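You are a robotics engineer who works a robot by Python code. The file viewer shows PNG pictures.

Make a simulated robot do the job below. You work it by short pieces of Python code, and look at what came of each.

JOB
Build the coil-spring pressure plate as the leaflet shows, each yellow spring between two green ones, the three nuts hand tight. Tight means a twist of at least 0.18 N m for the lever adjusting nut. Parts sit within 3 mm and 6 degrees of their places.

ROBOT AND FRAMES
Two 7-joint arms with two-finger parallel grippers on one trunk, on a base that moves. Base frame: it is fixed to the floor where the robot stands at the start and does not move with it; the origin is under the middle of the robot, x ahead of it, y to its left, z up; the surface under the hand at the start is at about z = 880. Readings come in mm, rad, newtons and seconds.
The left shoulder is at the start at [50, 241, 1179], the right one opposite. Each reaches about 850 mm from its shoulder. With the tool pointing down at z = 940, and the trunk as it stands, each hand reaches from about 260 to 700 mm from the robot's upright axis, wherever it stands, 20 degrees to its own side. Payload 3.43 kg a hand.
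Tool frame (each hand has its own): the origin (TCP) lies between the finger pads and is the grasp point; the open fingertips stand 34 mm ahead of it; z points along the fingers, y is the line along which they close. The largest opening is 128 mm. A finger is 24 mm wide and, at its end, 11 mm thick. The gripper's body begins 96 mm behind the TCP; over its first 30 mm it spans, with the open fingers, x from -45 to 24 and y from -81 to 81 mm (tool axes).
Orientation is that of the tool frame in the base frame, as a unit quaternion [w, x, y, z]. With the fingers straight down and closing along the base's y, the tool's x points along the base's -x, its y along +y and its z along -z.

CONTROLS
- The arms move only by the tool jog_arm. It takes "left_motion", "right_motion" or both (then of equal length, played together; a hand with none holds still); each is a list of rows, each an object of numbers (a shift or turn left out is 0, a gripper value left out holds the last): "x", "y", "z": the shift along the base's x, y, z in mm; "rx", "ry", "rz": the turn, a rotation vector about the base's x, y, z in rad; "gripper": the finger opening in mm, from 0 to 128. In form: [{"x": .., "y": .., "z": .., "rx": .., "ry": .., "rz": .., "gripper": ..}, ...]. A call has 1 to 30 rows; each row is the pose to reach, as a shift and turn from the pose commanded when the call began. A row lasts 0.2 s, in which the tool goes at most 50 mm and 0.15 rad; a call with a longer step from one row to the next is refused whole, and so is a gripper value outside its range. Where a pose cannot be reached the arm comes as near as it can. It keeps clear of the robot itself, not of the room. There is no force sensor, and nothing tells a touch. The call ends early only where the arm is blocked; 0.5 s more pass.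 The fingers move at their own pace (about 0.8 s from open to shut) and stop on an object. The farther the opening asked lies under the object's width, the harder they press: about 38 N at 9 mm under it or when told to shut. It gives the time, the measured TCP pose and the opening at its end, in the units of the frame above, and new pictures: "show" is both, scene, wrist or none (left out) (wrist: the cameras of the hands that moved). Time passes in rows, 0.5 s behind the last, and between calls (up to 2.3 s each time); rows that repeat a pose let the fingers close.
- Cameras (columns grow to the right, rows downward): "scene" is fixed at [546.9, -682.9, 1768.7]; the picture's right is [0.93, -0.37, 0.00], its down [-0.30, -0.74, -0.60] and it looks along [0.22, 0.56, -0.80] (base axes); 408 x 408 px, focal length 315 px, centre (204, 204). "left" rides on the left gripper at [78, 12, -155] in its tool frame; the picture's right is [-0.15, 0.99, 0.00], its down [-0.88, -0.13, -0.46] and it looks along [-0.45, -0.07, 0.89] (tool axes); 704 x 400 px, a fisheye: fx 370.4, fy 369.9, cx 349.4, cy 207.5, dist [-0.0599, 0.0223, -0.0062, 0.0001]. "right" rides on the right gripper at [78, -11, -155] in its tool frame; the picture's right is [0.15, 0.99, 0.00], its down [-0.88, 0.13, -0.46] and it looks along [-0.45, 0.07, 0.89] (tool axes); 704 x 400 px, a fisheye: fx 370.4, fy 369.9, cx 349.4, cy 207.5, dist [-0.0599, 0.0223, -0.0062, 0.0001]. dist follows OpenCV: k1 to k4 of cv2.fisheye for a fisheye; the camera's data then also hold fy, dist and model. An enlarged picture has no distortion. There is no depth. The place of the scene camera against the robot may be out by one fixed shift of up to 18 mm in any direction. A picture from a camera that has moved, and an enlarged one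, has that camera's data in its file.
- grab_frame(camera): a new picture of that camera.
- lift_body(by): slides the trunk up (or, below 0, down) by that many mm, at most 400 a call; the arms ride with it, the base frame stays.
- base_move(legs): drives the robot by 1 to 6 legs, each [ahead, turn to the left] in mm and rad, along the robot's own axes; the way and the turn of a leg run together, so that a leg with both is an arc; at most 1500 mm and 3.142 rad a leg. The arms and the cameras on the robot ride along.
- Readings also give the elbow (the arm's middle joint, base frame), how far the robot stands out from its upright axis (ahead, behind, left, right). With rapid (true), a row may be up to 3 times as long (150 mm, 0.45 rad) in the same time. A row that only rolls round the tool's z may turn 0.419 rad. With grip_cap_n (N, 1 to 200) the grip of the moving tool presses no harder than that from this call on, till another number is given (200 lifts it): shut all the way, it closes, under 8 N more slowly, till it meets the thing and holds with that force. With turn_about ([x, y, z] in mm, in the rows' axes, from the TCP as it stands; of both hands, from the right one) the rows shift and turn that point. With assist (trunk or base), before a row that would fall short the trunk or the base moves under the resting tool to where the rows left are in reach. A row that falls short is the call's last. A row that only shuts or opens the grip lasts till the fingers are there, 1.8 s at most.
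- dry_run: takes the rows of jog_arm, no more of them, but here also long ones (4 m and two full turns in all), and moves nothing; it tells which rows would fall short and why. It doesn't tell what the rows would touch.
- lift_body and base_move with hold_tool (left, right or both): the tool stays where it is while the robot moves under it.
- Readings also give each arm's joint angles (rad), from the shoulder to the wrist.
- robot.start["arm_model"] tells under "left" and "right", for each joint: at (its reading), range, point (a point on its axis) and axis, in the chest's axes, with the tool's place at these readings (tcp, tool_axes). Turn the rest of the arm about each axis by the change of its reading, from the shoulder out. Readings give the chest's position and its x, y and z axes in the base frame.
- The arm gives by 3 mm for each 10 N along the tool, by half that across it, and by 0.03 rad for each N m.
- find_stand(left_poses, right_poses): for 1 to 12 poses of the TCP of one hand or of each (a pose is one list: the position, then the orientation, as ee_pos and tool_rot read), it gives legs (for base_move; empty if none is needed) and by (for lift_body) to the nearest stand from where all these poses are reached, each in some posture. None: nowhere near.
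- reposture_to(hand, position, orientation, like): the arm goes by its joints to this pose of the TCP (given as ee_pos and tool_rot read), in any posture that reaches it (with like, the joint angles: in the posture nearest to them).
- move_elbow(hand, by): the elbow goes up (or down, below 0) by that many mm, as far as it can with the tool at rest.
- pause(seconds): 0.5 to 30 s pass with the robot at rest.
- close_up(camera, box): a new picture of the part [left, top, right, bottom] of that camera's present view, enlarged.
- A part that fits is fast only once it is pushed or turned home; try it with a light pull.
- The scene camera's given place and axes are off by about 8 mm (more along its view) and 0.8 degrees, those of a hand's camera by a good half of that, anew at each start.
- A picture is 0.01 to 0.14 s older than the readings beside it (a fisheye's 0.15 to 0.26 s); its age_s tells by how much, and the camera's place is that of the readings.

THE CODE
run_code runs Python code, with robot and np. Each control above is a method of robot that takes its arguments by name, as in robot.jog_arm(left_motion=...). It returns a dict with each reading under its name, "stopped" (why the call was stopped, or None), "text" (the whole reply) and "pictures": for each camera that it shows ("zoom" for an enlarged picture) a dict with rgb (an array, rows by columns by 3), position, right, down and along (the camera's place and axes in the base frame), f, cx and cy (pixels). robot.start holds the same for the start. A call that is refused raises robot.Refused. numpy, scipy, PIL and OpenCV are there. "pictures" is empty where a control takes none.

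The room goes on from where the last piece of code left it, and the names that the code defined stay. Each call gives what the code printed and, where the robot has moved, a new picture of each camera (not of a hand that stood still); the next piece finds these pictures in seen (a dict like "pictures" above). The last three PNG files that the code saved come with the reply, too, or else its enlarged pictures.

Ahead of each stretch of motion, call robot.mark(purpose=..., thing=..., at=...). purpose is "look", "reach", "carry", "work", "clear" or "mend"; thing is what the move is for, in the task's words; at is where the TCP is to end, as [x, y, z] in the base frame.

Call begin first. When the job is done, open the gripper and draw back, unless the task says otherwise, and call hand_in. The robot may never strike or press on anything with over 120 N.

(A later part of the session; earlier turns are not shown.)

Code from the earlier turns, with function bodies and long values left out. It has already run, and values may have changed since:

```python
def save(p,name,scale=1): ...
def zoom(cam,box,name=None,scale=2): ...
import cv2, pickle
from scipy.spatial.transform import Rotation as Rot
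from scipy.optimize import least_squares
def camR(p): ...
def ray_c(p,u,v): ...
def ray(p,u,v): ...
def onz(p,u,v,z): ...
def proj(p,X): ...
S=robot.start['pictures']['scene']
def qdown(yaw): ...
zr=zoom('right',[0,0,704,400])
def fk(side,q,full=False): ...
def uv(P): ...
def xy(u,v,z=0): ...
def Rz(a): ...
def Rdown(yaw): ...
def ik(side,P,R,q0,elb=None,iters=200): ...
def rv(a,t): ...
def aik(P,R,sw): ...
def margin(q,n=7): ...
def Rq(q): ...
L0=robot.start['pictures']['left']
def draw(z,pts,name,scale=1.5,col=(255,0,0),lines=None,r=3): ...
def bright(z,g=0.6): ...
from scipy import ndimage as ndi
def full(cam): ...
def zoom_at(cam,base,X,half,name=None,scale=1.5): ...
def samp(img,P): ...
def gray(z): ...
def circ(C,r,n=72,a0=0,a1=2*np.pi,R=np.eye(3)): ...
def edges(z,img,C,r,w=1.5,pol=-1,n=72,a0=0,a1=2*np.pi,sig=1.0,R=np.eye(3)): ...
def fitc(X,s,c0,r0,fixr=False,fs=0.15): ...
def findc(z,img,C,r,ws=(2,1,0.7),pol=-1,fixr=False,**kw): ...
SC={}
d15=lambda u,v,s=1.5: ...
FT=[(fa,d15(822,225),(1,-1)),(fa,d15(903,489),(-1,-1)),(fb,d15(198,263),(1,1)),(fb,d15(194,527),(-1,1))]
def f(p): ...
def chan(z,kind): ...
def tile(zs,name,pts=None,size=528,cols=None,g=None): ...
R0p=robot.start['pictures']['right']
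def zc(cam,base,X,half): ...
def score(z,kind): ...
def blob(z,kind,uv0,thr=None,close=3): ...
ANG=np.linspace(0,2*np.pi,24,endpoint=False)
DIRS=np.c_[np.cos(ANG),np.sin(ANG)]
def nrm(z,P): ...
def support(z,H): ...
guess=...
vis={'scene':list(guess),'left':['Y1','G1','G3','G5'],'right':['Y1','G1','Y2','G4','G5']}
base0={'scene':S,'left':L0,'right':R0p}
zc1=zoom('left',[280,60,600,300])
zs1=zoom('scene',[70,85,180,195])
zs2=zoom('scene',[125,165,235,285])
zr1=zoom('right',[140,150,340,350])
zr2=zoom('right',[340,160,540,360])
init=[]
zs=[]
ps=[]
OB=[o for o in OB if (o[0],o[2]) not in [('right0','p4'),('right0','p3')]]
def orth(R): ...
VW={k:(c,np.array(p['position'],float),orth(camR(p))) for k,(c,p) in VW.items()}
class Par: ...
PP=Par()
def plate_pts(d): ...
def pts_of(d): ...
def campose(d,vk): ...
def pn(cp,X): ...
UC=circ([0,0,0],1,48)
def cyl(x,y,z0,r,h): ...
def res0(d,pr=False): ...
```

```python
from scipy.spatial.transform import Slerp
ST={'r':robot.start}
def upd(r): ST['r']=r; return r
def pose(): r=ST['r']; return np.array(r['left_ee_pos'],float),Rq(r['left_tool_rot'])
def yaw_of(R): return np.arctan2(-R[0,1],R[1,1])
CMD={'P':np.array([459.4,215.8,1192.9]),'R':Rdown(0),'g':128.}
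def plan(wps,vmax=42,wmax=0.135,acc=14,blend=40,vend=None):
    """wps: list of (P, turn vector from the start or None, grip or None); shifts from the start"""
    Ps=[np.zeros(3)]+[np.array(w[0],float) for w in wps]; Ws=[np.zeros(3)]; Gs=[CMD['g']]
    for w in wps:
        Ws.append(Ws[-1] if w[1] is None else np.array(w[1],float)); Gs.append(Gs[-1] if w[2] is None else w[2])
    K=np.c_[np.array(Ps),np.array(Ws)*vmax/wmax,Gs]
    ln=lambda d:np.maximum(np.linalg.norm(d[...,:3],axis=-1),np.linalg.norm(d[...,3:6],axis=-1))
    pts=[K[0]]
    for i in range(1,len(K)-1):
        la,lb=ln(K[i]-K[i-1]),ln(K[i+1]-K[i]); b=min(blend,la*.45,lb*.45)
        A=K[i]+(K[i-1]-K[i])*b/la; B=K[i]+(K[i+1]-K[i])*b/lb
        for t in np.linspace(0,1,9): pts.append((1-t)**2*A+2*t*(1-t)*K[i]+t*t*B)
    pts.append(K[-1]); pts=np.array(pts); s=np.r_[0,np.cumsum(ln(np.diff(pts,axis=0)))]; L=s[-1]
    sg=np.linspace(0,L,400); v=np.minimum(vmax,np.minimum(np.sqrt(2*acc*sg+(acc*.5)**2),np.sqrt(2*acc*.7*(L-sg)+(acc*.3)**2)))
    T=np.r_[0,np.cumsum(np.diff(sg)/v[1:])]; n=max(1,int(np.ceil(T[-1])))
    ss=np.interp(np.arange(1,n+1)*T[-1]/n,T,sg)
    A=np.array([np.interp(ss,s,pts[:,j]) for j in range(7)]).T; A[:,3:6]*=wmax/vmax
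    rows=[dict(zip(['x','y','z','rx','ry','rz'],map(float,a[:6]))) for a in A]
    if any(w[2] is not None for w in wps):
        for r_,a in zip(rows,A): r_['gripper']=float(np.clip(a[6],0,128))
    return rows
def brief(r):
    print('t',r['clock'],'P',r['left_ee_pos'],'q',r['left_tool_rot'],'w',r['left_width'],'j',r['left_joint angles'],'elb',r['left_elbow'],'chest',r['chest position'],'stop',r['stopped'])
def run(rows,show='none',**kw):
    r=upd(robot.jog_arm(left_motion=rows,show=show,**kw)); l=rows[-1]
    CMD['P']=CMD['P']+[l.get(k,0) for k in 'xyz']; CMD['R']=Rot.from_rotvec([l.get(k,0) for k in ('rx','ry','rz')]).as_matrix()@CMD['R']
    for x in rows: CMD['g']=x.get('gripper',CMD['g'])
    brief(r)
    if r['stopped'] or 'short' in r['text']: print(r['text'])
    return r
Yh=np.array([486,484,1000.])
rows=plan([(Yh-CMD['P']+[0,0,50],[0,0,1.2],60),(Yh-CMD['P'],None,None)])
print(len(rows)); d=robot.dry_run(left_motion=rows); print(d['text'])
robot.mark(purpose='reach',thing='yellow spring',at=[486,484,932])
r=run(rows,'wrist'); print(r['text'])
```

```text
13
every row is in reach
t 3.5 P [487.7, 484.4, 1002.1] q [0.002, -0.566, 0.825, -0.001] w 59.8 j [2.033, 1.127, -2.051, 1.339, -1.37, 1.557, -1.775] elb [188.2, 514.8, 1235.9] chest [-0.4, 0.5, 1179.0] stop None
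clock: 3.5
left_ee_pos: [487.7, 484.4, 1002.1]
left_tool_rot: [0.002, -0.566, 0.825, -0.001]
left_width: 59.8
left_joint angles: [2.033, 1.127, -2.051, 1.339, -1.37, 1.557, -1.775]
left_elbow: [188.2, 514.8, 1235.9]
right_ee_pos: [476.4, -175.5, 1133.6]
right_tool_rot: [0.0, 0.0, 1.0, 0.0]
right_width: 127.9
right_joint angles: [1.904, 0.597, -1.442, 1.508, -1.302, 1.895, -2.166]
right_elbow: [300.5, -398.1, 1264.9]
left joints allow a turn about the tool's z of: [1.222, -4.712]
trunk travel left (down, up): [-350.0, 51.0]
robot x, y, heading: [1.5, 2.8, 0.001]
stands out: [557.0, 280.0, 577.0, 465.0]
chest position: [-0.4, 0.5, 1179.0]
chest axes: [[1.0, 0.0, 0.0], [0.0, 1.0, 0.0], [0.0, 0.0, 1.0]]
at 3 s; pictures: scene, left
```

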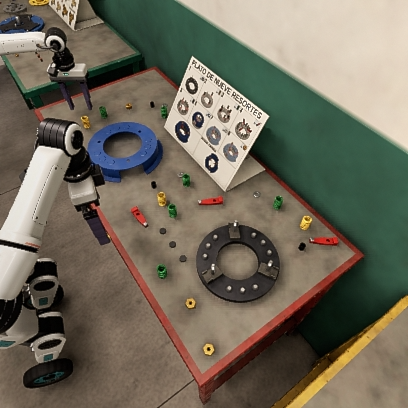

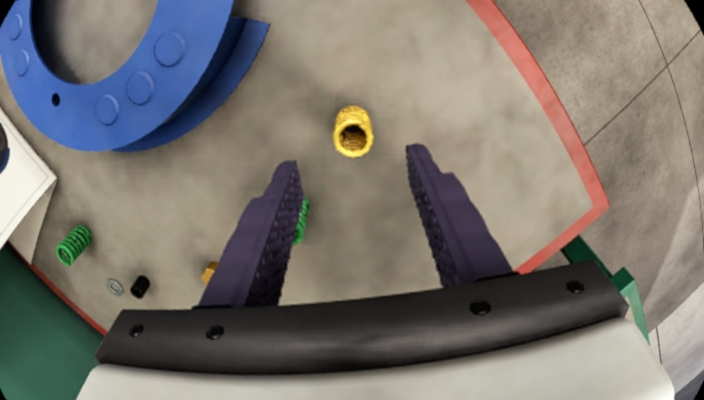

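```python
L1=r['pictures']['left']; P,R=pose()
print(R.T@(L1['position']-P)); print(np.array2string(R.T@camR(L1),precision=4))
def fkworld(r,side='left'):
    C=np.array(r['chest axes']).T; p,Rr=fk(side,np.array(r[side+'_joint angles'])); return C@p+r['chest position'],C@Rr
print(fkworld(r)[0],fkworld(robot.start)[0])
def addview(k,cam,p): VW[k]=(cam,np.array(p['position'],float),orth(camR(p)))
addview('left1','left',L1)
def corr(z,cam='left'):
    """picture data with the fitted camera errors put in"""
    e=PP.v[cam]; z=dict(z); R=orth(camR(z)); z['position']=np.array(z['position'])+R@e[:3]; R=R@Rot.from_rotvec(e[3:6]*1e-3).as_matrix()
    z['right'],z['down'],z['along']=R.T; z['f']=z['f']*(1+e[6]*1e-3)
    if 'fy' in z: z['fy']=z['fy']*(1+e[6]*1e-3)
    return z
zs=[];ps=[]
def hullpts(H): return np.concatenate([np.linspace(H[i-1],H[i],8) for i in range(len(H))])
for k in ['Y1','G2']:
    X=np.r_[PP.v[k],902]; z=zc('left',corr(L1),X,58); H=blob(z,k[0].lower(),proj(corr(z),X)[0]); OB.append(('left1','cyl',k,support(z,H))); zs.append(z); ps.append(np.r_[hullpts(H),proj(corr(z),circ([*PP.v[k],924.5],13))])
X=pts_of(PP.v)['h2']; z=zc('left',corr(L1),X,58); C,rr,e,Q=findc(corr(z),chan(z,'b'),X,5.9,ws=(2.5,1.5),pol=1); print(C,X,rr,e)
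OB.append(('left1','pt','h2',nrm(z,proj(corr(z),C))[0])); zs.append(z); ps.append(Q)
tile(zs,'a.png',ps,size=400)
fc=zoom('left',[270,100,440,270]); draw(bright(fc),[],'b.png',1.5)
```

```text
[  77.32   10.92 -154.11]
[[-0.1449 -0.8818 -0.4488]
 [ 0.9895 -0.1291 -0.0658]
 [ 0.     -0.4536  0.8911]]
[ 487.12  484.16 1002.  ] [ 460.04  215.84 1194.14]
[676.84 312.1  928.58] [677.44 316.19 928.58] 5.897587600386866 0.10040598264386585
at 3 s; pictures: a.png, b.png
```

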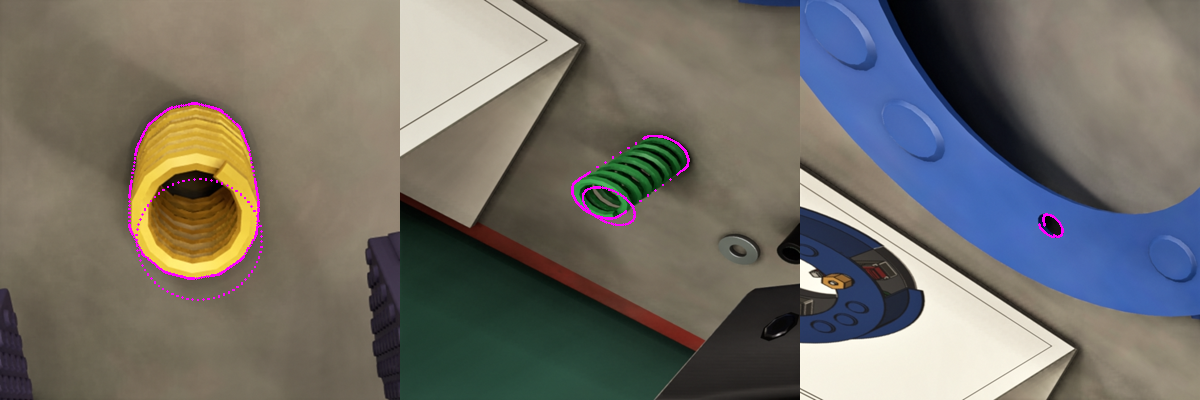

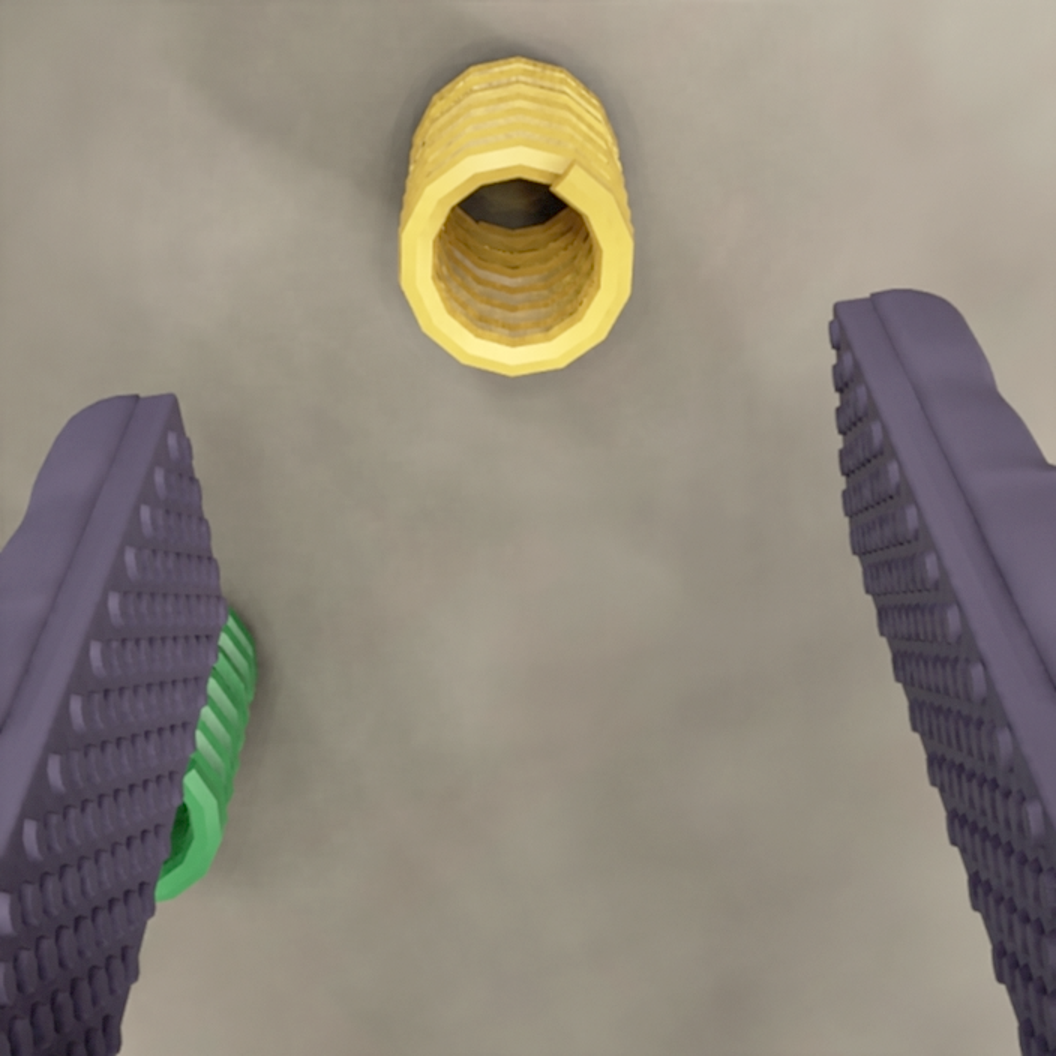

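```python
a_,b_=0.1462,np.radians(27)
MR=np.array([[-np.sin(a_),np.cos(a_),0],[-np.cos(a_)*np.cos(b_),-np.sin(a_)*np.cos(b_),-np.sin(b_)],[-np.cos(a_)*np.sin(b_),-np.sin(a_)*np.sin(b_),np.cos(b_)]]).T
MP=np.array([77.8,11.5,-155.])
def toolpose(p):
    R=orth(camR(p))@MR.T; return np.array(p['position'])-R@MP,R
print(toolpose(L0),toolpose(L1))
FO=[(nrm(z,p)[0],s,128) for z,p,s in FT]+[(nrm(fc,d15(174,394))[0],(1,-1),59.8),(nrm(fc,d15(835,303))[0],(1,1),59.8)]
PP.add('fing',[11.3,0.5,0,0,0],[0.5,0.6,0.4,0.4,0.5])  # half width, pad base set back, offset of the tool
PP.add('left',PP.v['left'],[3,3,3,5,5,5,3],np.zeros(7))
def camtool(d):
    e=d['left']; return MP+MR@e[:3],MR@Rot.from_rotvec(e[3:6]*1e-3).as_matrix(),1+e[6]*1e-3
def resf(d):
    cp=camtool(d); f=d['fing']
    return np.concatenate([(pn(cp,np.array([s[0]*f[0],s[1]*(w/2+f[1]),34])+f[2:5])[0]-m)/0.001 for m,s,w in FO])
o=PP.solve(lambda d:np.r_[res0(d),resf(d)]); res0(PP.v,True); print(); print(resf(PP.v))
for k in PP.v: print(k,PP.v[k],PP.sd[k])
```

```text
(array([ 462.04,  216.42, 1193.36]), array([[-1., -0.,  0.],
       [-0.,  1.,  0.],
       [-0.,  0., -1.]])) (array([ 488.34,  484.61, 1001.18]), array([[-0.36, -0.93,  0.  ],
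       [-0.93,  0.36,  0.  ],
       [-0.  , -0.  , -1.  ]]))
scene0 Y1 0.32; scene0 G1 0.1; scene0 G2 0.23; scene0 G3 0.06; scene0 Y2 0.24; scene0 G4 0.09; scene0 G5 0.12; scene0 G6 0.08; scene0 Y3 0.2; left0 Y1 0.36; left0 G1 0.2; left0 G5 0.31; right0 G1 0.28; right0 Y2 0.23; right0 G4 0.2; right0 G5 0.22; left0 h0 0.67; left0 h1 0.33; left0 h2 0.49; scene0 h0 0.15; scene0 h1 0.24; scene0 h2 0.09; right0 h0 0.33; right0 h2 0.17; left0 W2 1.3; right0 W2 0.6; scene0 W2 0.62; right0 p0 0.1; right0 p1 0.24; right0 p2 0.21; right0 s1 0.32; scene0 p0 0.13; scene0 p1 0.13; scene0 p2 0.12; scene0 p3 0.08; scene0 p4 0.02; scene0 p5 0.09; scene0 p6 0.05; scene0 p7 0.04; scene0 p8 0.07; scene0 s0 0.08; scene0 s1 0.12; scene0 s2 0.06; left1 Y1 0.35; left1 G2 0.41; left1 h2 0.23; 
[ 0.34  0.32 -0.   -1.94 -0.13  0.16  0.83  1.55  0.03 -0.09 -0.43 -0.29]
scene [ 6.1  -4.35 12.38 -8.06 -0.53 -7.99  3.17] [2.61 2.21 4.58 1.94 1.93 1.61 3.85]
left [ -1.53   1.86  -3.91 -12.46  -6.58  -2.99  -2.77] [0.46 0.52 1.08 1.28 1.19 1.12 2.21]
right [ 1.77 -2.88  5.69  2.91  1.57  4.45  2.79] [1.26 1.05 1.65 1.74 1.46 1.27 3.48]
zt [882.52] [1.4]
spring [13.2  44.29] [0.09 0.31]
plate [ 809.45 -315.93    1.27] [1.63 1.59 0.  ]
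pm [98.06  0.38 29.72 92.03 87.91] [0.31 0.   0.63 0.21 0.7 ]
cover [596.61 265.95   2.63  47.48] [0.73 0.43 0.   0.38]
W2 [763.95  80.31] [1.24 0.81]
Y1 [485.71 478.04] [0.48 0.52]
G1 [565.3  517.48] [0.73 0.75]
G2 [808.32 424.04] [1.37 0.71]
G3 [768.5   29.81] [1.41 1.26]
Y2 [663.08 -19.4 ] [1.11 0.95]
G4 [681.77 -78.77] [1.19 1.05]
G5 [ 586.78 -272.97] [1.18 1.43]
G6 [1024.08 -175.65] [2.14 1.67]
Y3 [1067.9 -279.4] [2.33 1.83]
fing [11.51  1.22  0.1  -0.41 -0.06] [0.12 0.23 0.35 0.34 0.49]
at 3 s; pictures: none, as the robot has not moved
```

```python
def now():
    p=full('left'); ST['L']=p; P,R=toolpose(p); ST['P']=P+R@PP.v['fing'][2:5]; ST['R']=R; return ST['P'],R
def turn(Rt,Rc): return Rot.from_matrix(Rt@Rc.T).as_rotvec()
def rowg(row,g): x=dict(row); x['gripper']=float(g); return x
P,R=now()
T=np.r_[PP.v['Y1'],934.5]; d=T-P
rows=plan([([d[0],d[1],d[2]+40],None,44),(d,None,44)],vmax=25,acc=10)
rows+=[rows[-1],rowg(rows[-1],20)]
r=run(rows); P,R=now(); print(P,yaw_of(R))
z=zoom('left',[270,110,440,280],'a.png',1)
```

```text
t 5.5 P [483.8, 477.4, 933.0] q [-0.001, -0.566, 0.824, 0.0] w 25.7 j [1.939, 1.134, -2.124, 1.388, -1.379, 1.389, -1.745] elb [189.7, 514.9, 1223.0] chest [-0.4, -0.7, 1175.5] stop None
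[486.61 477.74 934.59] 1.2016871633532802
at 6 s; pictures: scene, left, a.png
```

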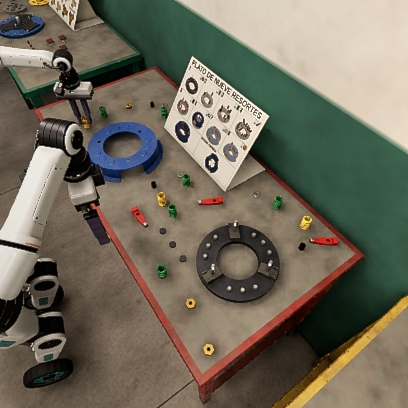

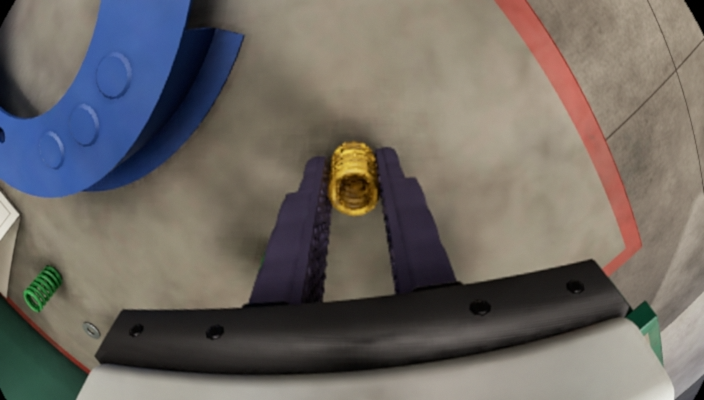

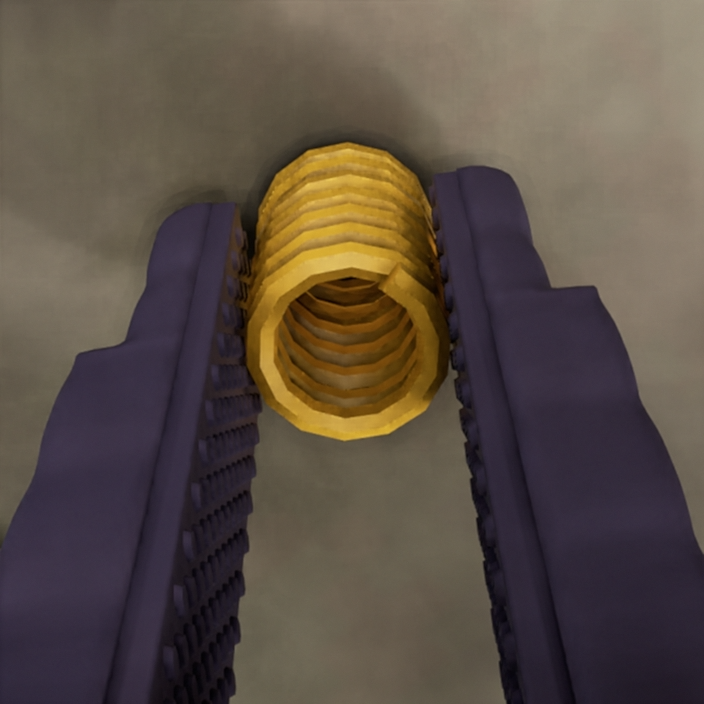

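```python
L2=ST['L']; addview('left2','left',L2)
FO+=[(nrm(z,(237,202))[0],(1,-1),25.7),(nrm(z,(435,174))[0],(1,1),25.7)]
X=np.r_[PP.v['G2'],904]; z2=zc('left',corr(L2),X,58); H=blob(z2,'g',proj(corr(z2),X)[0]); OB.append(('left2','cyl','G2',support(z2,H)))
def inhand_cyl(z,kind,r,h,z0,thr=None):
    """held upright cylinder: x,y,bottom z in the (finger) tool frame"""
    cp=camtool(PP.v); off=PP.v['fing'][2:5]
    H=blob(z,kind,pn(cp,np.array([0,0,z0-h/2]))[0]*z['f']+[z['cx'],z['cy']],thr); m=support(z,H)
    def pts(p): 
        c=cyl(0,0,-h,r,h); c[:,0]+=p[3]*c[:,2]; return c+p[:3]+off
    f=lambda p:np.r_[((pn(cp,pts(p))@DIRS.T).max(0)-m)/0.0015,p[3]/0.02]
    o=least_squares(f,[0,0,z0,0],loss='cauchy'); return o.x,np.median(np.abs(o.fun)),H
print(inhand_cyl(z,'y',13.15,44.3,52)[:2])
P,R=now()
rows=plan([([0,0,75],None,None),(np.array([290,490,1060])-P,[0,0,-0.17],None)],blend=45)
print(robot.dry_run(left_motion=rows)['text'])
robot.mark(purpose='carry',thing='yellow spring',at=[780,-410,950])
r=run(rows)
r=upd(robot.base_move(legs=[[323,-1.330],[84,0]])); print(r['text'])
```

```text
(array([ 0.97,  0.27, 47.45, -0.01]), np.float64(0.39342353278433206))
every row is in reach
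t 8.0 P [286.5, 488.4, 1058.1] q [0.002, -0.494, 0.869, 0.001] w 25.7 j [2.089, 1.737, -1.63, 2.014, -1.449, 2.014, -1.799] elb [23.0, 551.8, 1166.3] chest [0.5, -0.3, 1180.9] stop None
clock: 12.6
left_ee_pos: [803.7, -405.1, 1058.0]
left_tool_rot: [0.002, 0.135, 0.991, -0.001]
left_width: 25.7
left_joint angles: [2.086, 1.737, -1.628, 2.012, -1.45, 2.011, -1.81]
left_elbow: [797.4, -133.2, 1162.8]
right_ee_pos: [215.7, -767.9, 1132.2]
right_tool_rot: [0.0, 0.605, 0.797, 0.0]
right_width: 127.9
right_joint angles: [1.901, 0.599, -1.443, 1.513, -1.304, 1.892, -2.164]
right_elbow: [-48.7, -658.9, 1269.5]
trunk travel left (down, up): [-352.0, 49.0]
robot x, y, heading: [256.1, -259.2, -1.299]
stands out: [524.0, 280.0, 605.0, 465.0]
chest position: [256.7, -261.1, 1180.9]
chest axes: [[0.2689, -0.9632, -0.0004], [0.9632, 0.2689, 0.0], [0.0001, -0.0004, 1.0]]
cut short: leg 1
at 13 s; pictures: scene, right, left, 099_zoom.png
```

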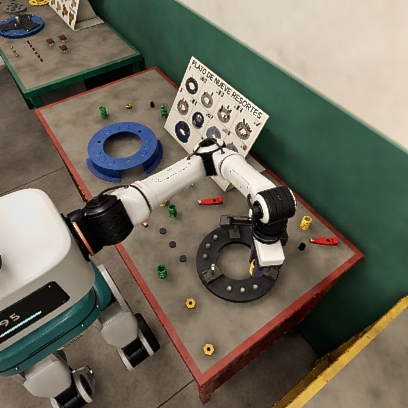

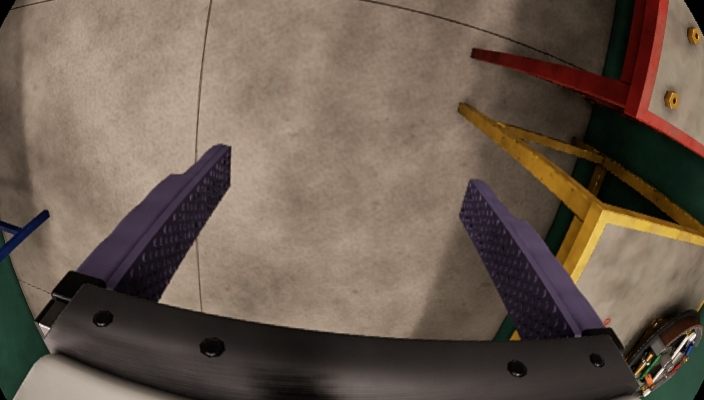

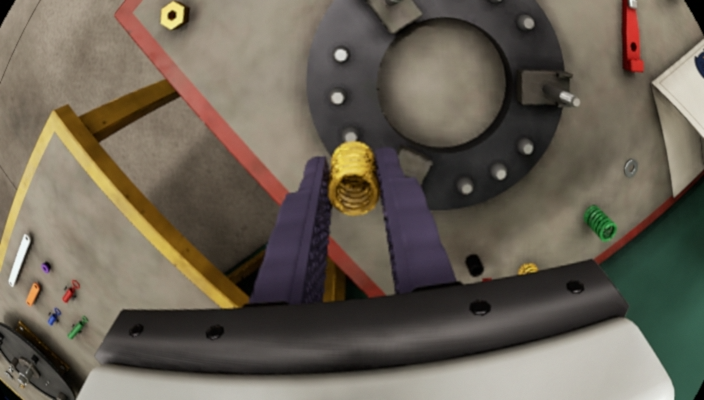

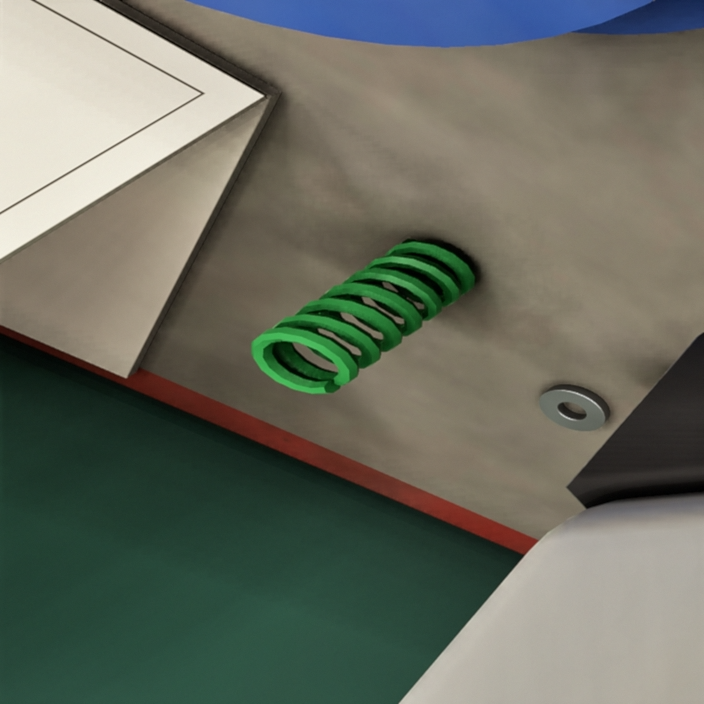

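```python
print(r['stopped'], r.keys())
z=zoom('scene',[20,230,198,408],'a.png',2)
P,R=now(); L3=ST['L']; addview('left3','left',L3); print(P,yaw_of(R))
def obs_plate(vk,L,keys,half=58,show='b.png',add=True,ws=(3.5,2,1.2)):
    Pn=pts_of(PP.v); zs=[];ps=[]; out=[]
    for k in keys:
        X=Pn[k]; z=zc('left',corr(L),X,half); c=corr(z); r0=4.95 if k[0]=='p' else 3.5
        C,rr,e,Q=findc(c,gray(z),X,r0,ws=ws,fixr=True)
        C,rr,e,Q=findc(c,gray(z),C,r0,ws=(0.9,))
        print(k,C-X,round(rr,2),round(e,2),end=' | ')
        if e<0.12 and abs(rr-r0)<0.3: out.append((vk,'pt',k,nrm(z,proj(c,C))[0]))
        else: print('BAD',end=' ')
        u,v=proj(c,C)[0]; u=int(np.clip(u,100,603)); v=int(np.clip(v,100,603))
        zs.append({'rgb':z['rgb'][v-100:v+100,u-100:u+100]}); ps.append(Q-[u-100,v-100])
    print()
    if show: tile(zs,show,ps,size=170,cols=min(len(zs),8))
    if add: OB.extend(out)
    return out
out=obs_plate('left3',L3,['p0','p1','p3','p4','p5','p6','p7','p8','s0'],add=False)
```

```text
None dict_keys(['stopped', 'text', 'clock', 'left_ee_pos', 'left_tool_rot', 'left_width', 'left_joint angles', 'left_elbow', 'right_ee_pos', 'right_tool_rot', 'right_width', 'right_joint angles', 'right_elbow', 'trunk travel left (down, up)', 'robot x, y, heading', 'stands out', 'chest position', 'chest axes', 'cut short', 'pictures'])
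[ 804.08 -407.22 1058.91] -0.27453610456558525
p0 [ 0.84 -2.17  0.  ] 4.85 0.02 | p1 [ 0.92 -2.    0.  ] 4.83 0.02 | p3 [ 0.48 -1.19  0.  ] 4.85 0.02 | p4 [ 0.22 -1.23  0.  ] 4.84 0.02 | p5 [ 0.05 -1.3   0.  ] 4.84 0.03 | p6 [-0.15 -1.93  0.  ] 4.86 0.02 | p7 [-0.13 -2.15  0.  ] 4.85 0.02 | p8 [ 0.03 -2.24  0.  ] 4.87 0.03 | s0 [ 0.41 -2.54  0.  ] 3.45 0.02 |
at 13 s; pictures: a.png, b.png
```

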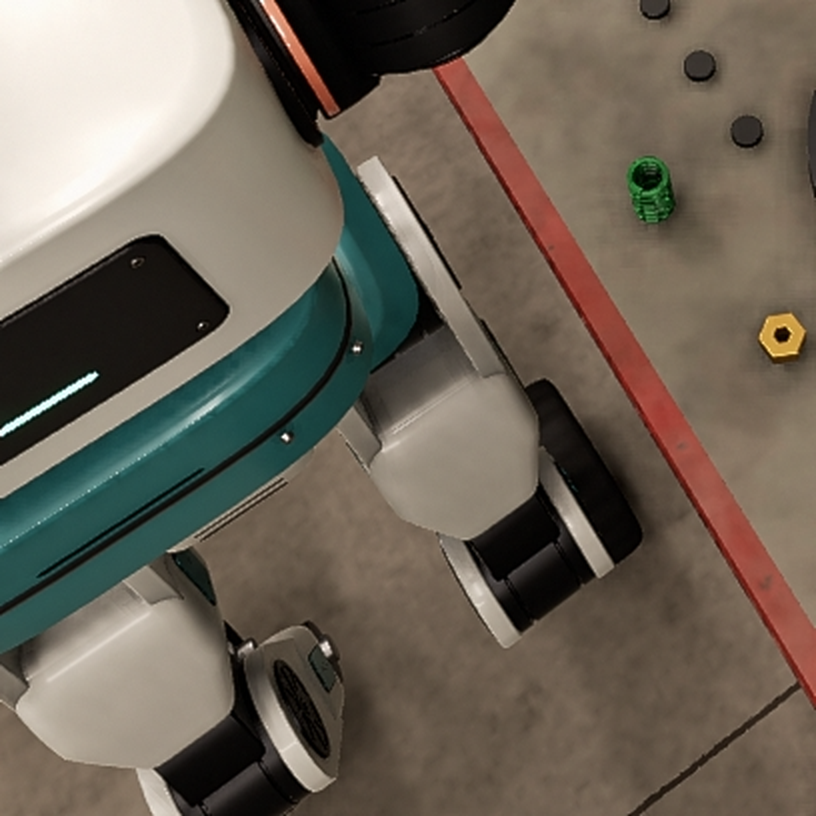

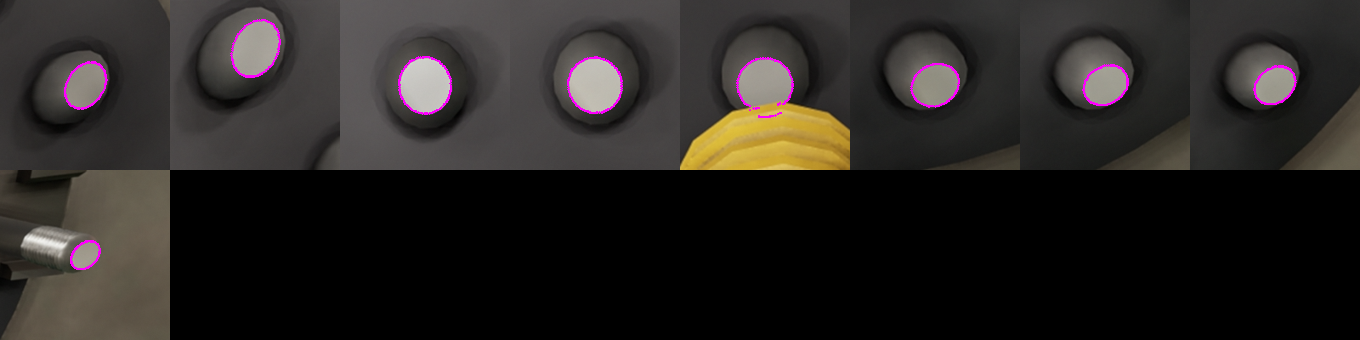

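```python
OB.extend(out)
X=np.r_[PP.v['G6'],904]; z2=zc('left',corr(L3),X,58); H=blob(z2,'g',proj(corr(z2),X)[0]); OB.append(('left3','cyl','G6',support(z2,H)))
def addview(k,cam,p):
    VW[k]=(cam,np.array(p['position'],float),orth(camR(p))); PP.add('n_'+k,np.zeros(6),[.5,.5,.5,1,1,1])
for k in ['left0','left1','left2','left3']: PP.add('n_'+k,np.zeros(6),[.5,.5,.5,1,1,1])
def campose(d,vk):
    c,p,R=VW[vk]; e=d[c]; p=p+R@e[:3]; R=R@Rot.from_rotvec(e[3:6]*1e-3).as_matrix()
    n=d.get('n_'+vk)
    if n is not None: p=p+n[:3]; R=Rot.from_rotvec(n[3:]*1e-3).as_matrix()@R
    return p,R,1+e[6]*1e-3
def bundle(pr=True):
    o=PP.solve(lambda d:np.r_[res0(d),resf(d)])
    if pr:
        for k in PP.v: print(k,PP.v[k],PP.sd[k])
    print('cost',o.cost)
bundle()
zh=zoom('left',[295,120,411,236])
x,e,H=inhand_cyl(zh,'y',13.1,44.2,50); print(x,e)
def toolpix(z,X): return pn(camtool(PP.v),np.array(X)+PP.v['fing'][2:5])*z['f']+[z['cx'],z['cy']]
draw(zh,np.r_[toolpix(zh,cyl(x[0],x[1],x[2]-44.2,13.1,44.2))],'a.png',1,lines=[list(H)+[H[0]]],r=1)
```

```text
scene [ 7.16 -4.12 12.89 -8.88 -0.22 -7.04  1.3 ] [1.8  2.01 3.75 1.81 1.67 1.23 3.59]
left [ -1.97   1.86  -3.81 -12.68  -4.05  -1.83  -1.23] [0.42 0.49 0.85 1.2  1.16 0.9  1.69]
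right [ 0.81 -3.06  6.46  2.65  2.34  5.06  4.26] [0.88 0.91 1.48 1.71 1.21 0.86 3.38]
zt [881.03] [1.04]
spring [13.23 44.48] [0.08 0.24]
plate [ 810.69 -316.9     1.26] [0.7  0.65 0.  ]
pm [98.26  0.38 29.16 92.16 87.52] [0.16 0.   0.54 0.14 0.53]
cover [597.53 265.78   2.63  47.84] [0.57 0.47 0.   0.35]
W2 [765.14  79.96] [0.73 0.58]
Y1 [486.54 478.69] [0.56 0.63]
G1 [566.4  518.27] [0.69 0.77]
G2 [809.92 424.14] [0.93 0.65]
G3 [769.71  29.25] [0.93 1.04]
Y2 [663.96 -19.87] [0.66 0.63]
G4 [682.62 -79.3 ] [0.69 0.62]
G5 [ 587.46 -273.54] [0.65 0.63]
G6 [1026.04 -176.78] [1.06 0.87]
Y3 [1069.47 -280.92] [1.28 1.08]
fing [11.49  1.1   0.01 -0.23 -0.09] [0.11 0.15 0.36 0.35 0.49]
n_left0 [-0.19 -0.36  0.19 -1.3  -0.25 -0.03] [0.42 0.42 0.41 0.82 0.85 0.76]
n_left1 [ 0.52 -0.07  0.34  0.21 -0.67 -1.  ] [0.43 0.41 0.39 0.93 0.85 0.82]
n_left2 [-0.28  0.27 -0.63  0.24  1.16  0.41] [0.47 0.41 0.42 0.97 0.87 0.91]
n_left3 [-0.07  0.13  0.31 -0.21  0.06  0.72] [0.47 0.48 0.44 0.94 0.88 0.87]
cost 41.88314351425972
[ 1.    0.11 46.65 -0.02] 0.2792087090334368
at 13 s; pictures: a.png
```

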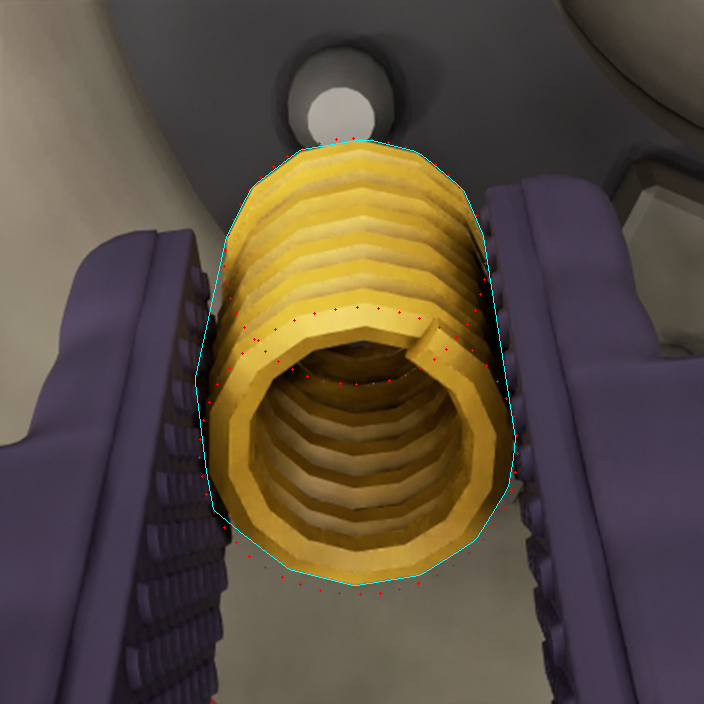

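```python
def score(z,kind):
    a=ndi.gaussian_filter(z['rgb'].astype(float),(0.8,0.8,0))+4; s=a.sum(2)
    if kind=='g': return (a[...,1]-np.maximum(a[...,0],a[...,2]))/s*3*(a[...,1]>24),0.25
    if kind=='y': return (np.minimum(a[...,0],a[...,1]*1.5)-a[...,2])/s*3*(a[...,0]>60),0.7
    if kind=='r': return (a[...,0]-a[...,1])/s*3*(a[...,0]>40),0.8
    if kind=='b': return (a[...,2]-a[...,0])/s*3,0.25
    if kind=='k': return -s/3,-34
def inhand_cyl(z,kind,r,h,z0,thr=None,sz=0.7,st=0.01):
    cp=camtool(PP.v); off=PP.v['fing'][2:5]
    H=blob(z,kind,pn(cp,np.array([0,0,z0-h/2]))[0]*z['f']+[z['cx'],z['cy']],thr); m=support(z,H)
    def pts(p): 
        c=cyl(0,0,-h,r,h); c[:,0]+=p[3]*c[:,2]; return c+p[:3]+off
    f=lambda p:np.r_[((pn(cp,pts(p))@DIRS.T).max(0)-m)/0.0025,p[3]/st,(p[2]-z0)/sz]
    o=least_squares(f,[0,0,z0,0],loss='cauchy'); return o.x,o.fun,H
x,e,H=inhand_cyl(zh,'y',13.1,44.2,53.5); print(x,e)
print(inhand_cyl(zh,'y',13.1,44.2,53.5,sz=20)[0])
draw(zh,np.r_[toolpix(zh,cyl(x[0],x[1],x[2]-44.2,13.1,44.2))],'a.png',1,lines=[list(H)+[H[0]]],r=1)
```

```text
[-1.09 -0.13 53.39  0.01] [ 1.26  0.7  -0.01 -0.49 -0.16 -0.29 -0.22  0.17 -0.11  0.03  0.25 -0.12  0.31 -0.9  -0.16 -0.19 -0.15  0.13  0.18  0.2  -0.25 -0.24 -0.48 -0.46  1.24 -0.16]
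[-0.6  -0.02 51.8   0.  ]
at 13 s; pictures: a.png
```

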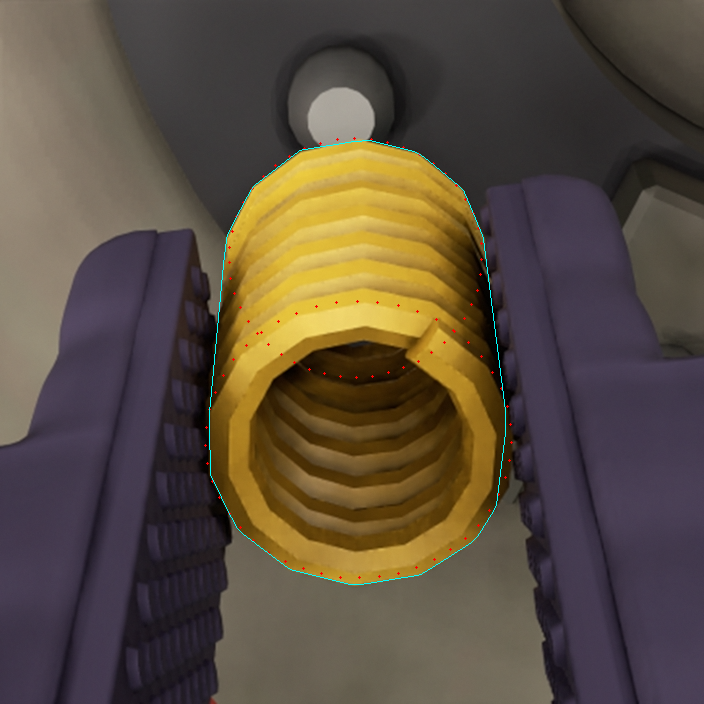

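```python
def vcorr(z,vk):
    p,R,s=campose(PP.v,vk); z=dict(z); z['position']=p; z['right'],z['down'],z['along']=R.T; z['f']=z['f']*s
    if 'fy' in z: z['fy']=z['fy']*s
    return z
zt=PP.v['zt'][0]; PC=PP.v['plate']
za=zoom('left',[280,0,590,230]); ca=vcorr(za,'left3')
pts=np.r_[proj(ca,circ([PC[0],PC[1],zt+14],66)),proj(ca,circ([PC[0],PC[1],zt+14],130,144))]
draw(bright(za),pts,'a.png',1.6,r=1)
zb=zoom('left',[490,40,606,156]); cb=vcorr(zb,'left3'); draw(bright(zb),[],'b.png',1.5)
zd=zoom('left',[290,40,406,156]); cd=vcorr(zd,'left3'); P_=pts_of(PP.v)
draw(bright(zd),np.concatenate([proj(cd,circ([*P_[k][:2],zt+14],8,24)) for k in ('p3','p4')]),'c.png',1.2,r=1)
```

```text
at 13 s; pictures: a.png, b.png, c.png
```

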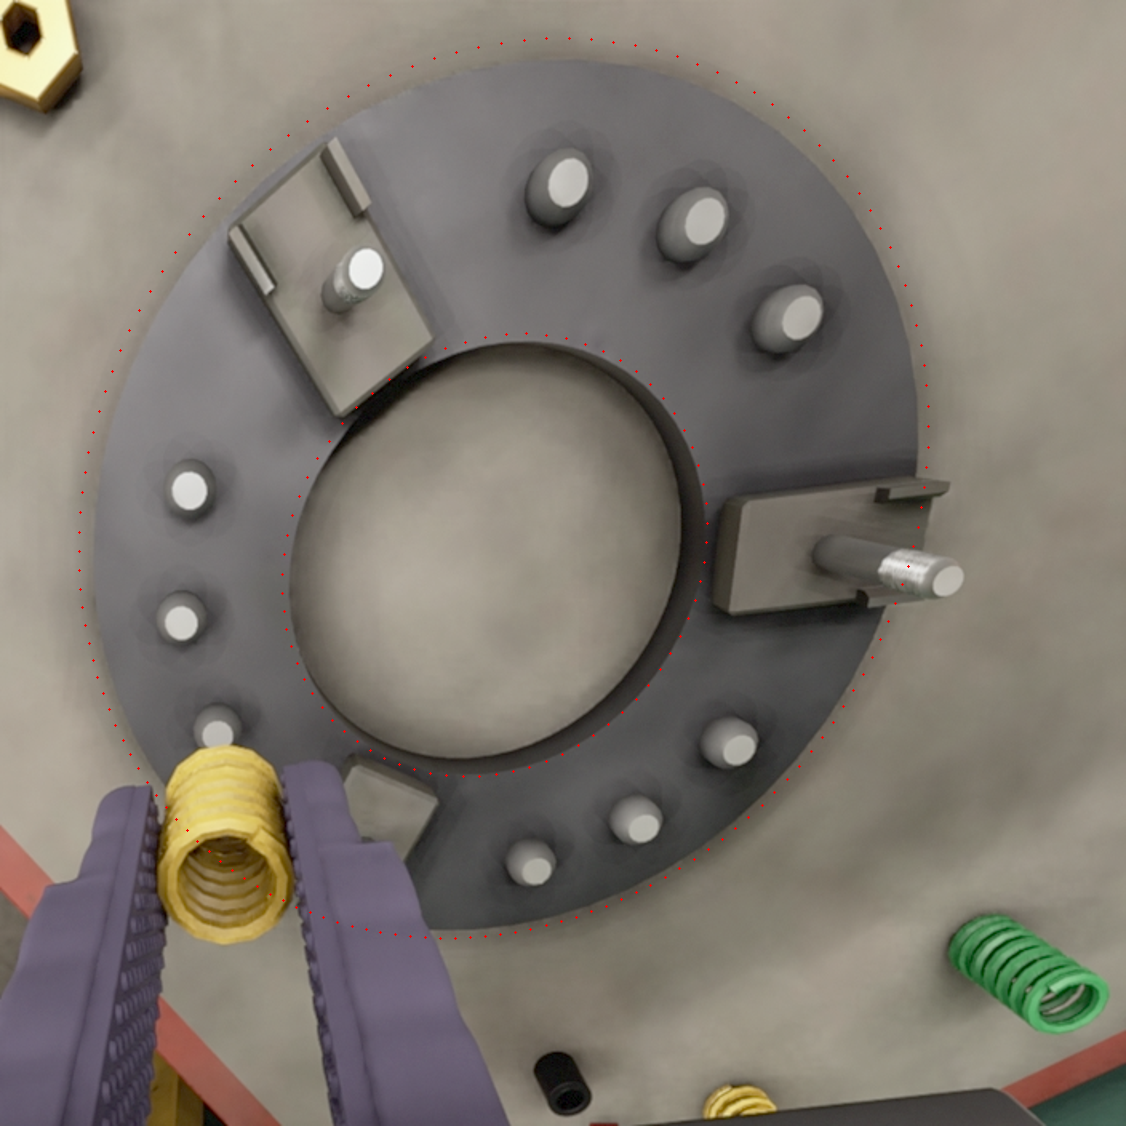

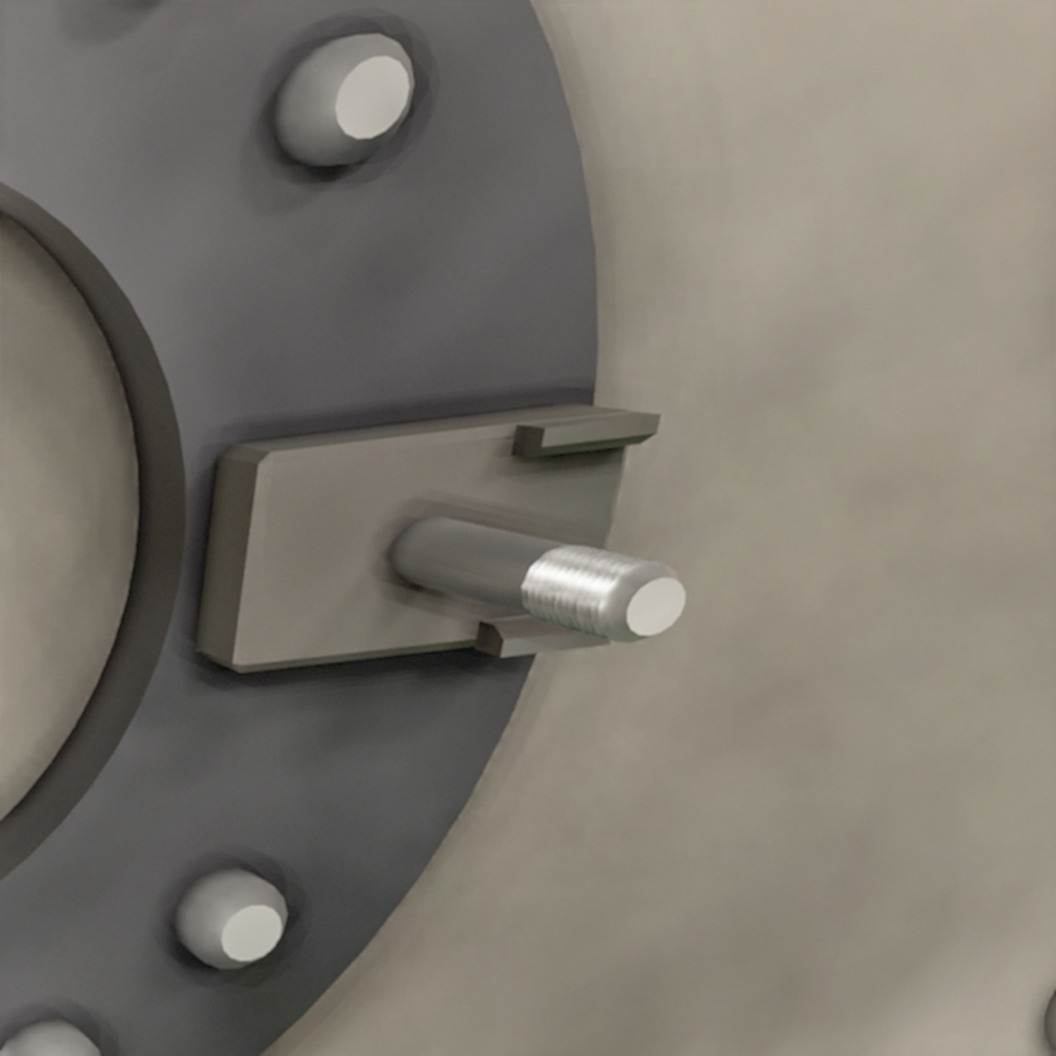

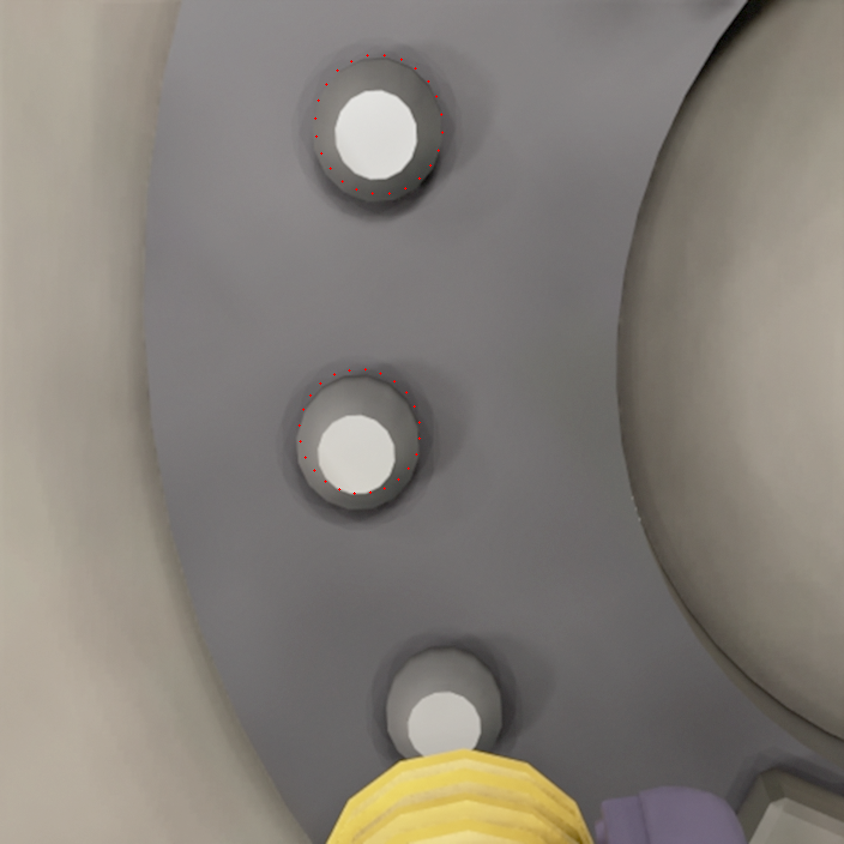

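```python
def radial(z,u,v,h,g):
    X=onz(z,u,v,zt+h); a=PP.v['plate'][2]+g*2*np.pi/3; d=X[:2]-PP.v['plate'][:2]
    return np.array([d@[np.cos(a),np.sin(a)],d@[-np.sin(a),np.cos(a)]])
for h in (12,14,16,18):
    C,rr,e,Q=findc(ca,gray(za),[PC[0],PC[1],zt+h],126,ws=(3,1.5),pol=1,n=180); print(h,C[:2]-PC[:2],rr,e)
# boss 0 corners in zb
for nm,(u,v),hs in [('base inner',(199,650),(14,16)),('base inner2',(218,457),(14,16)),('top inner a',(268,452),(26,28,30,32)),('top inner b',(238,664),(26,28,30,32)),('cheek foot a',(516,457),(28,30,32)),('cheek foot b',(481,621),(28,30,32)),('cheek top a',(545,428),(34,36,38,40)),('cheek top b',(500,657),(34,36,38,40)),('cheek in a',(530,459),(34,36,38)),('cheek in b',(495,625),(34,36,38)),('cheek out a',(660,414),(36,38,40)),('stud foot',(391,548),(26,28,30,32)),('thread start',(521,588),(64,66,68,70,72))]:
    print(nm,[(h,radial(cb,*d15(u,v),h,0)) for h in hs])
```

```text
12 [ 0.23 -0.28] 128.38048595030793 0.38230437671589357
14 [-0.27 -0.69] 127.63953727014909 0.3718655405981224
16 [-0.77 -1.05] 126.84376306552214 0.3644204346739973
18 [-1.26 -1.41] 126.04719882370114 0.368256857938148
base inner [(14, array([ 70.05, -15.99])), (16, array([ 69.12, -15.53]))]
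base inner2 [(14, array([69.34, 13.7 ])), (16, array([68.41, 13.98]))]
top inner a [(26, array([71.21, 15.22])), (28, array([70.23, 15.5 ])), (30, array([69.26, 15.78])), (32, array([68.28, 16.05]))]
top inner b [(26, array([ 70.9 , -16.13])), (28, array([ 69.93, -15.65])), (30, array([ 68.95, -15.17])), (32, array([ 67.98, -14.69]))]
cheek foot a [(28, array([107.45,  10.56])), (30, array([106.24,  10.87])), (32, array([105.02,  11.18]))]
cheek foot b [(28, array([106.85, -13.26])), (30, array([105.63, -12.8 ])), (32, array([104.42, -12.34]))]
cheek top a [(34, array([107.23,  15.06])), (36, array([105.99,  15.34])), (38, array([104.75,  15.63])), (40, array([103.51,  15.91]))]
cheek top b [(34, array([107.17, -17.71])), (36, array([105.93, -17.21])), (38, array([104.69, -16.71])), (40, array([103.46, -16.21]))]
cheek in a [(34, array([105.91,  10.97])), (36, array([104.68,  11.28])), (38, array([103.45,  11.6 ]))]
cheek in b [(34, array([105.46, -12.72])), (36, array([104.23, -12.25])), (38, array([103.  , -11.78]))]
cheek out a [(36, array([122.18,  15.38])), (38, array([120.84,  15.66])), (40, array([119.49,  15.95]))]
stud foot [(26, array([92.1 , -0.98])), (28, array([90.98, -0.6 ])), (30, array([89.87, -0.22])), (32, array([88.76,  0.17]))]
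thread start [(64, array([89.62, -1.06])), (66, array([88.37, -0.62])), (68, array([87.12, -0.19])), (70, array([85.88,  0.25])), (72, array([84.63,  0.68]))]
at 13 s; pictures: none, as the robot has not moved
```

```python
def nowv(vk):
    """tool pose with the fitted view noise"""
    p,R,s=campose(PP.v,vk); cp,cR,_=camtool(PP.v); Rt=R@cR.T; return p-Rt@cp+Rt@PP.v['fing'][2:5],Rt
def pegang(k):
    X=pts_of(PP.v)[k]; return np.arctan2(X[1]-PP.v['plate'][1],X[0]-PP.v['plate'][0])
def near(a,ref,per=np.pi): return a+per*np.round((ref-a)/per)
P,R=nowv('left3'); HOLD=np.array([-1.0,-0.1,53.3])
yw=near(pegang('p4')-np.pi/2,yaw_of(R)); Rt=Rdown(yw); X=pts_of(PP.v)['p4']
T=np.r_[X[:2],X[2]+7]-Rt@HOLD; d=T-P; print(T,d,yw)
rows=plan([([d[0],d[1],d[2]+35],turn(Rt,R),None),(d,None,None)],vmax=30,acc=10)
r=run(rows); P,R=now(); print(P,P-T,turn(Rt,R))
L4=ST['L']; addview('left4','left',L4)
out=obs_plate('left4',L4,['p0','p1','p2','p3','s0','s1'],add=False)
```

```text
[ 780.12 -410.19  970.49] [-24.03  -3.26 -88.75] -0.30648175957177504
t 14.2 P [781.2, -410.0, 967.9] q [-0.002, 0.151, 0.988, 0.0] w 25.7 j [1.92, 1.813, -1.777, 2.15, -1.562, 1.726, -1.799] elb [782.6, -113.9, 1157.2] chest [256.7, -261.2, 1181.0] stop None
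[ 781.78 -411.4   969.52] [ 1.65 -1.21 -0.97] [ 0. -0.  0.]
p0 [1.7  0.44 0.  ] 4.92 0.03 | p1 [1.65 0.46 0.  ] 4.89 0.02 | p2 [1.64 0.47 0.  ] 4.87 0.02 | p3 [1.5  0.42 0.  ] 4.87 0.02 | s0 [1.72 0.4  0.  ] 3.47 0.03 | s1 [1.5 0.4 0. ] 3.48 0.01 |
at 14 s; pictures: scene, left, b.png
```

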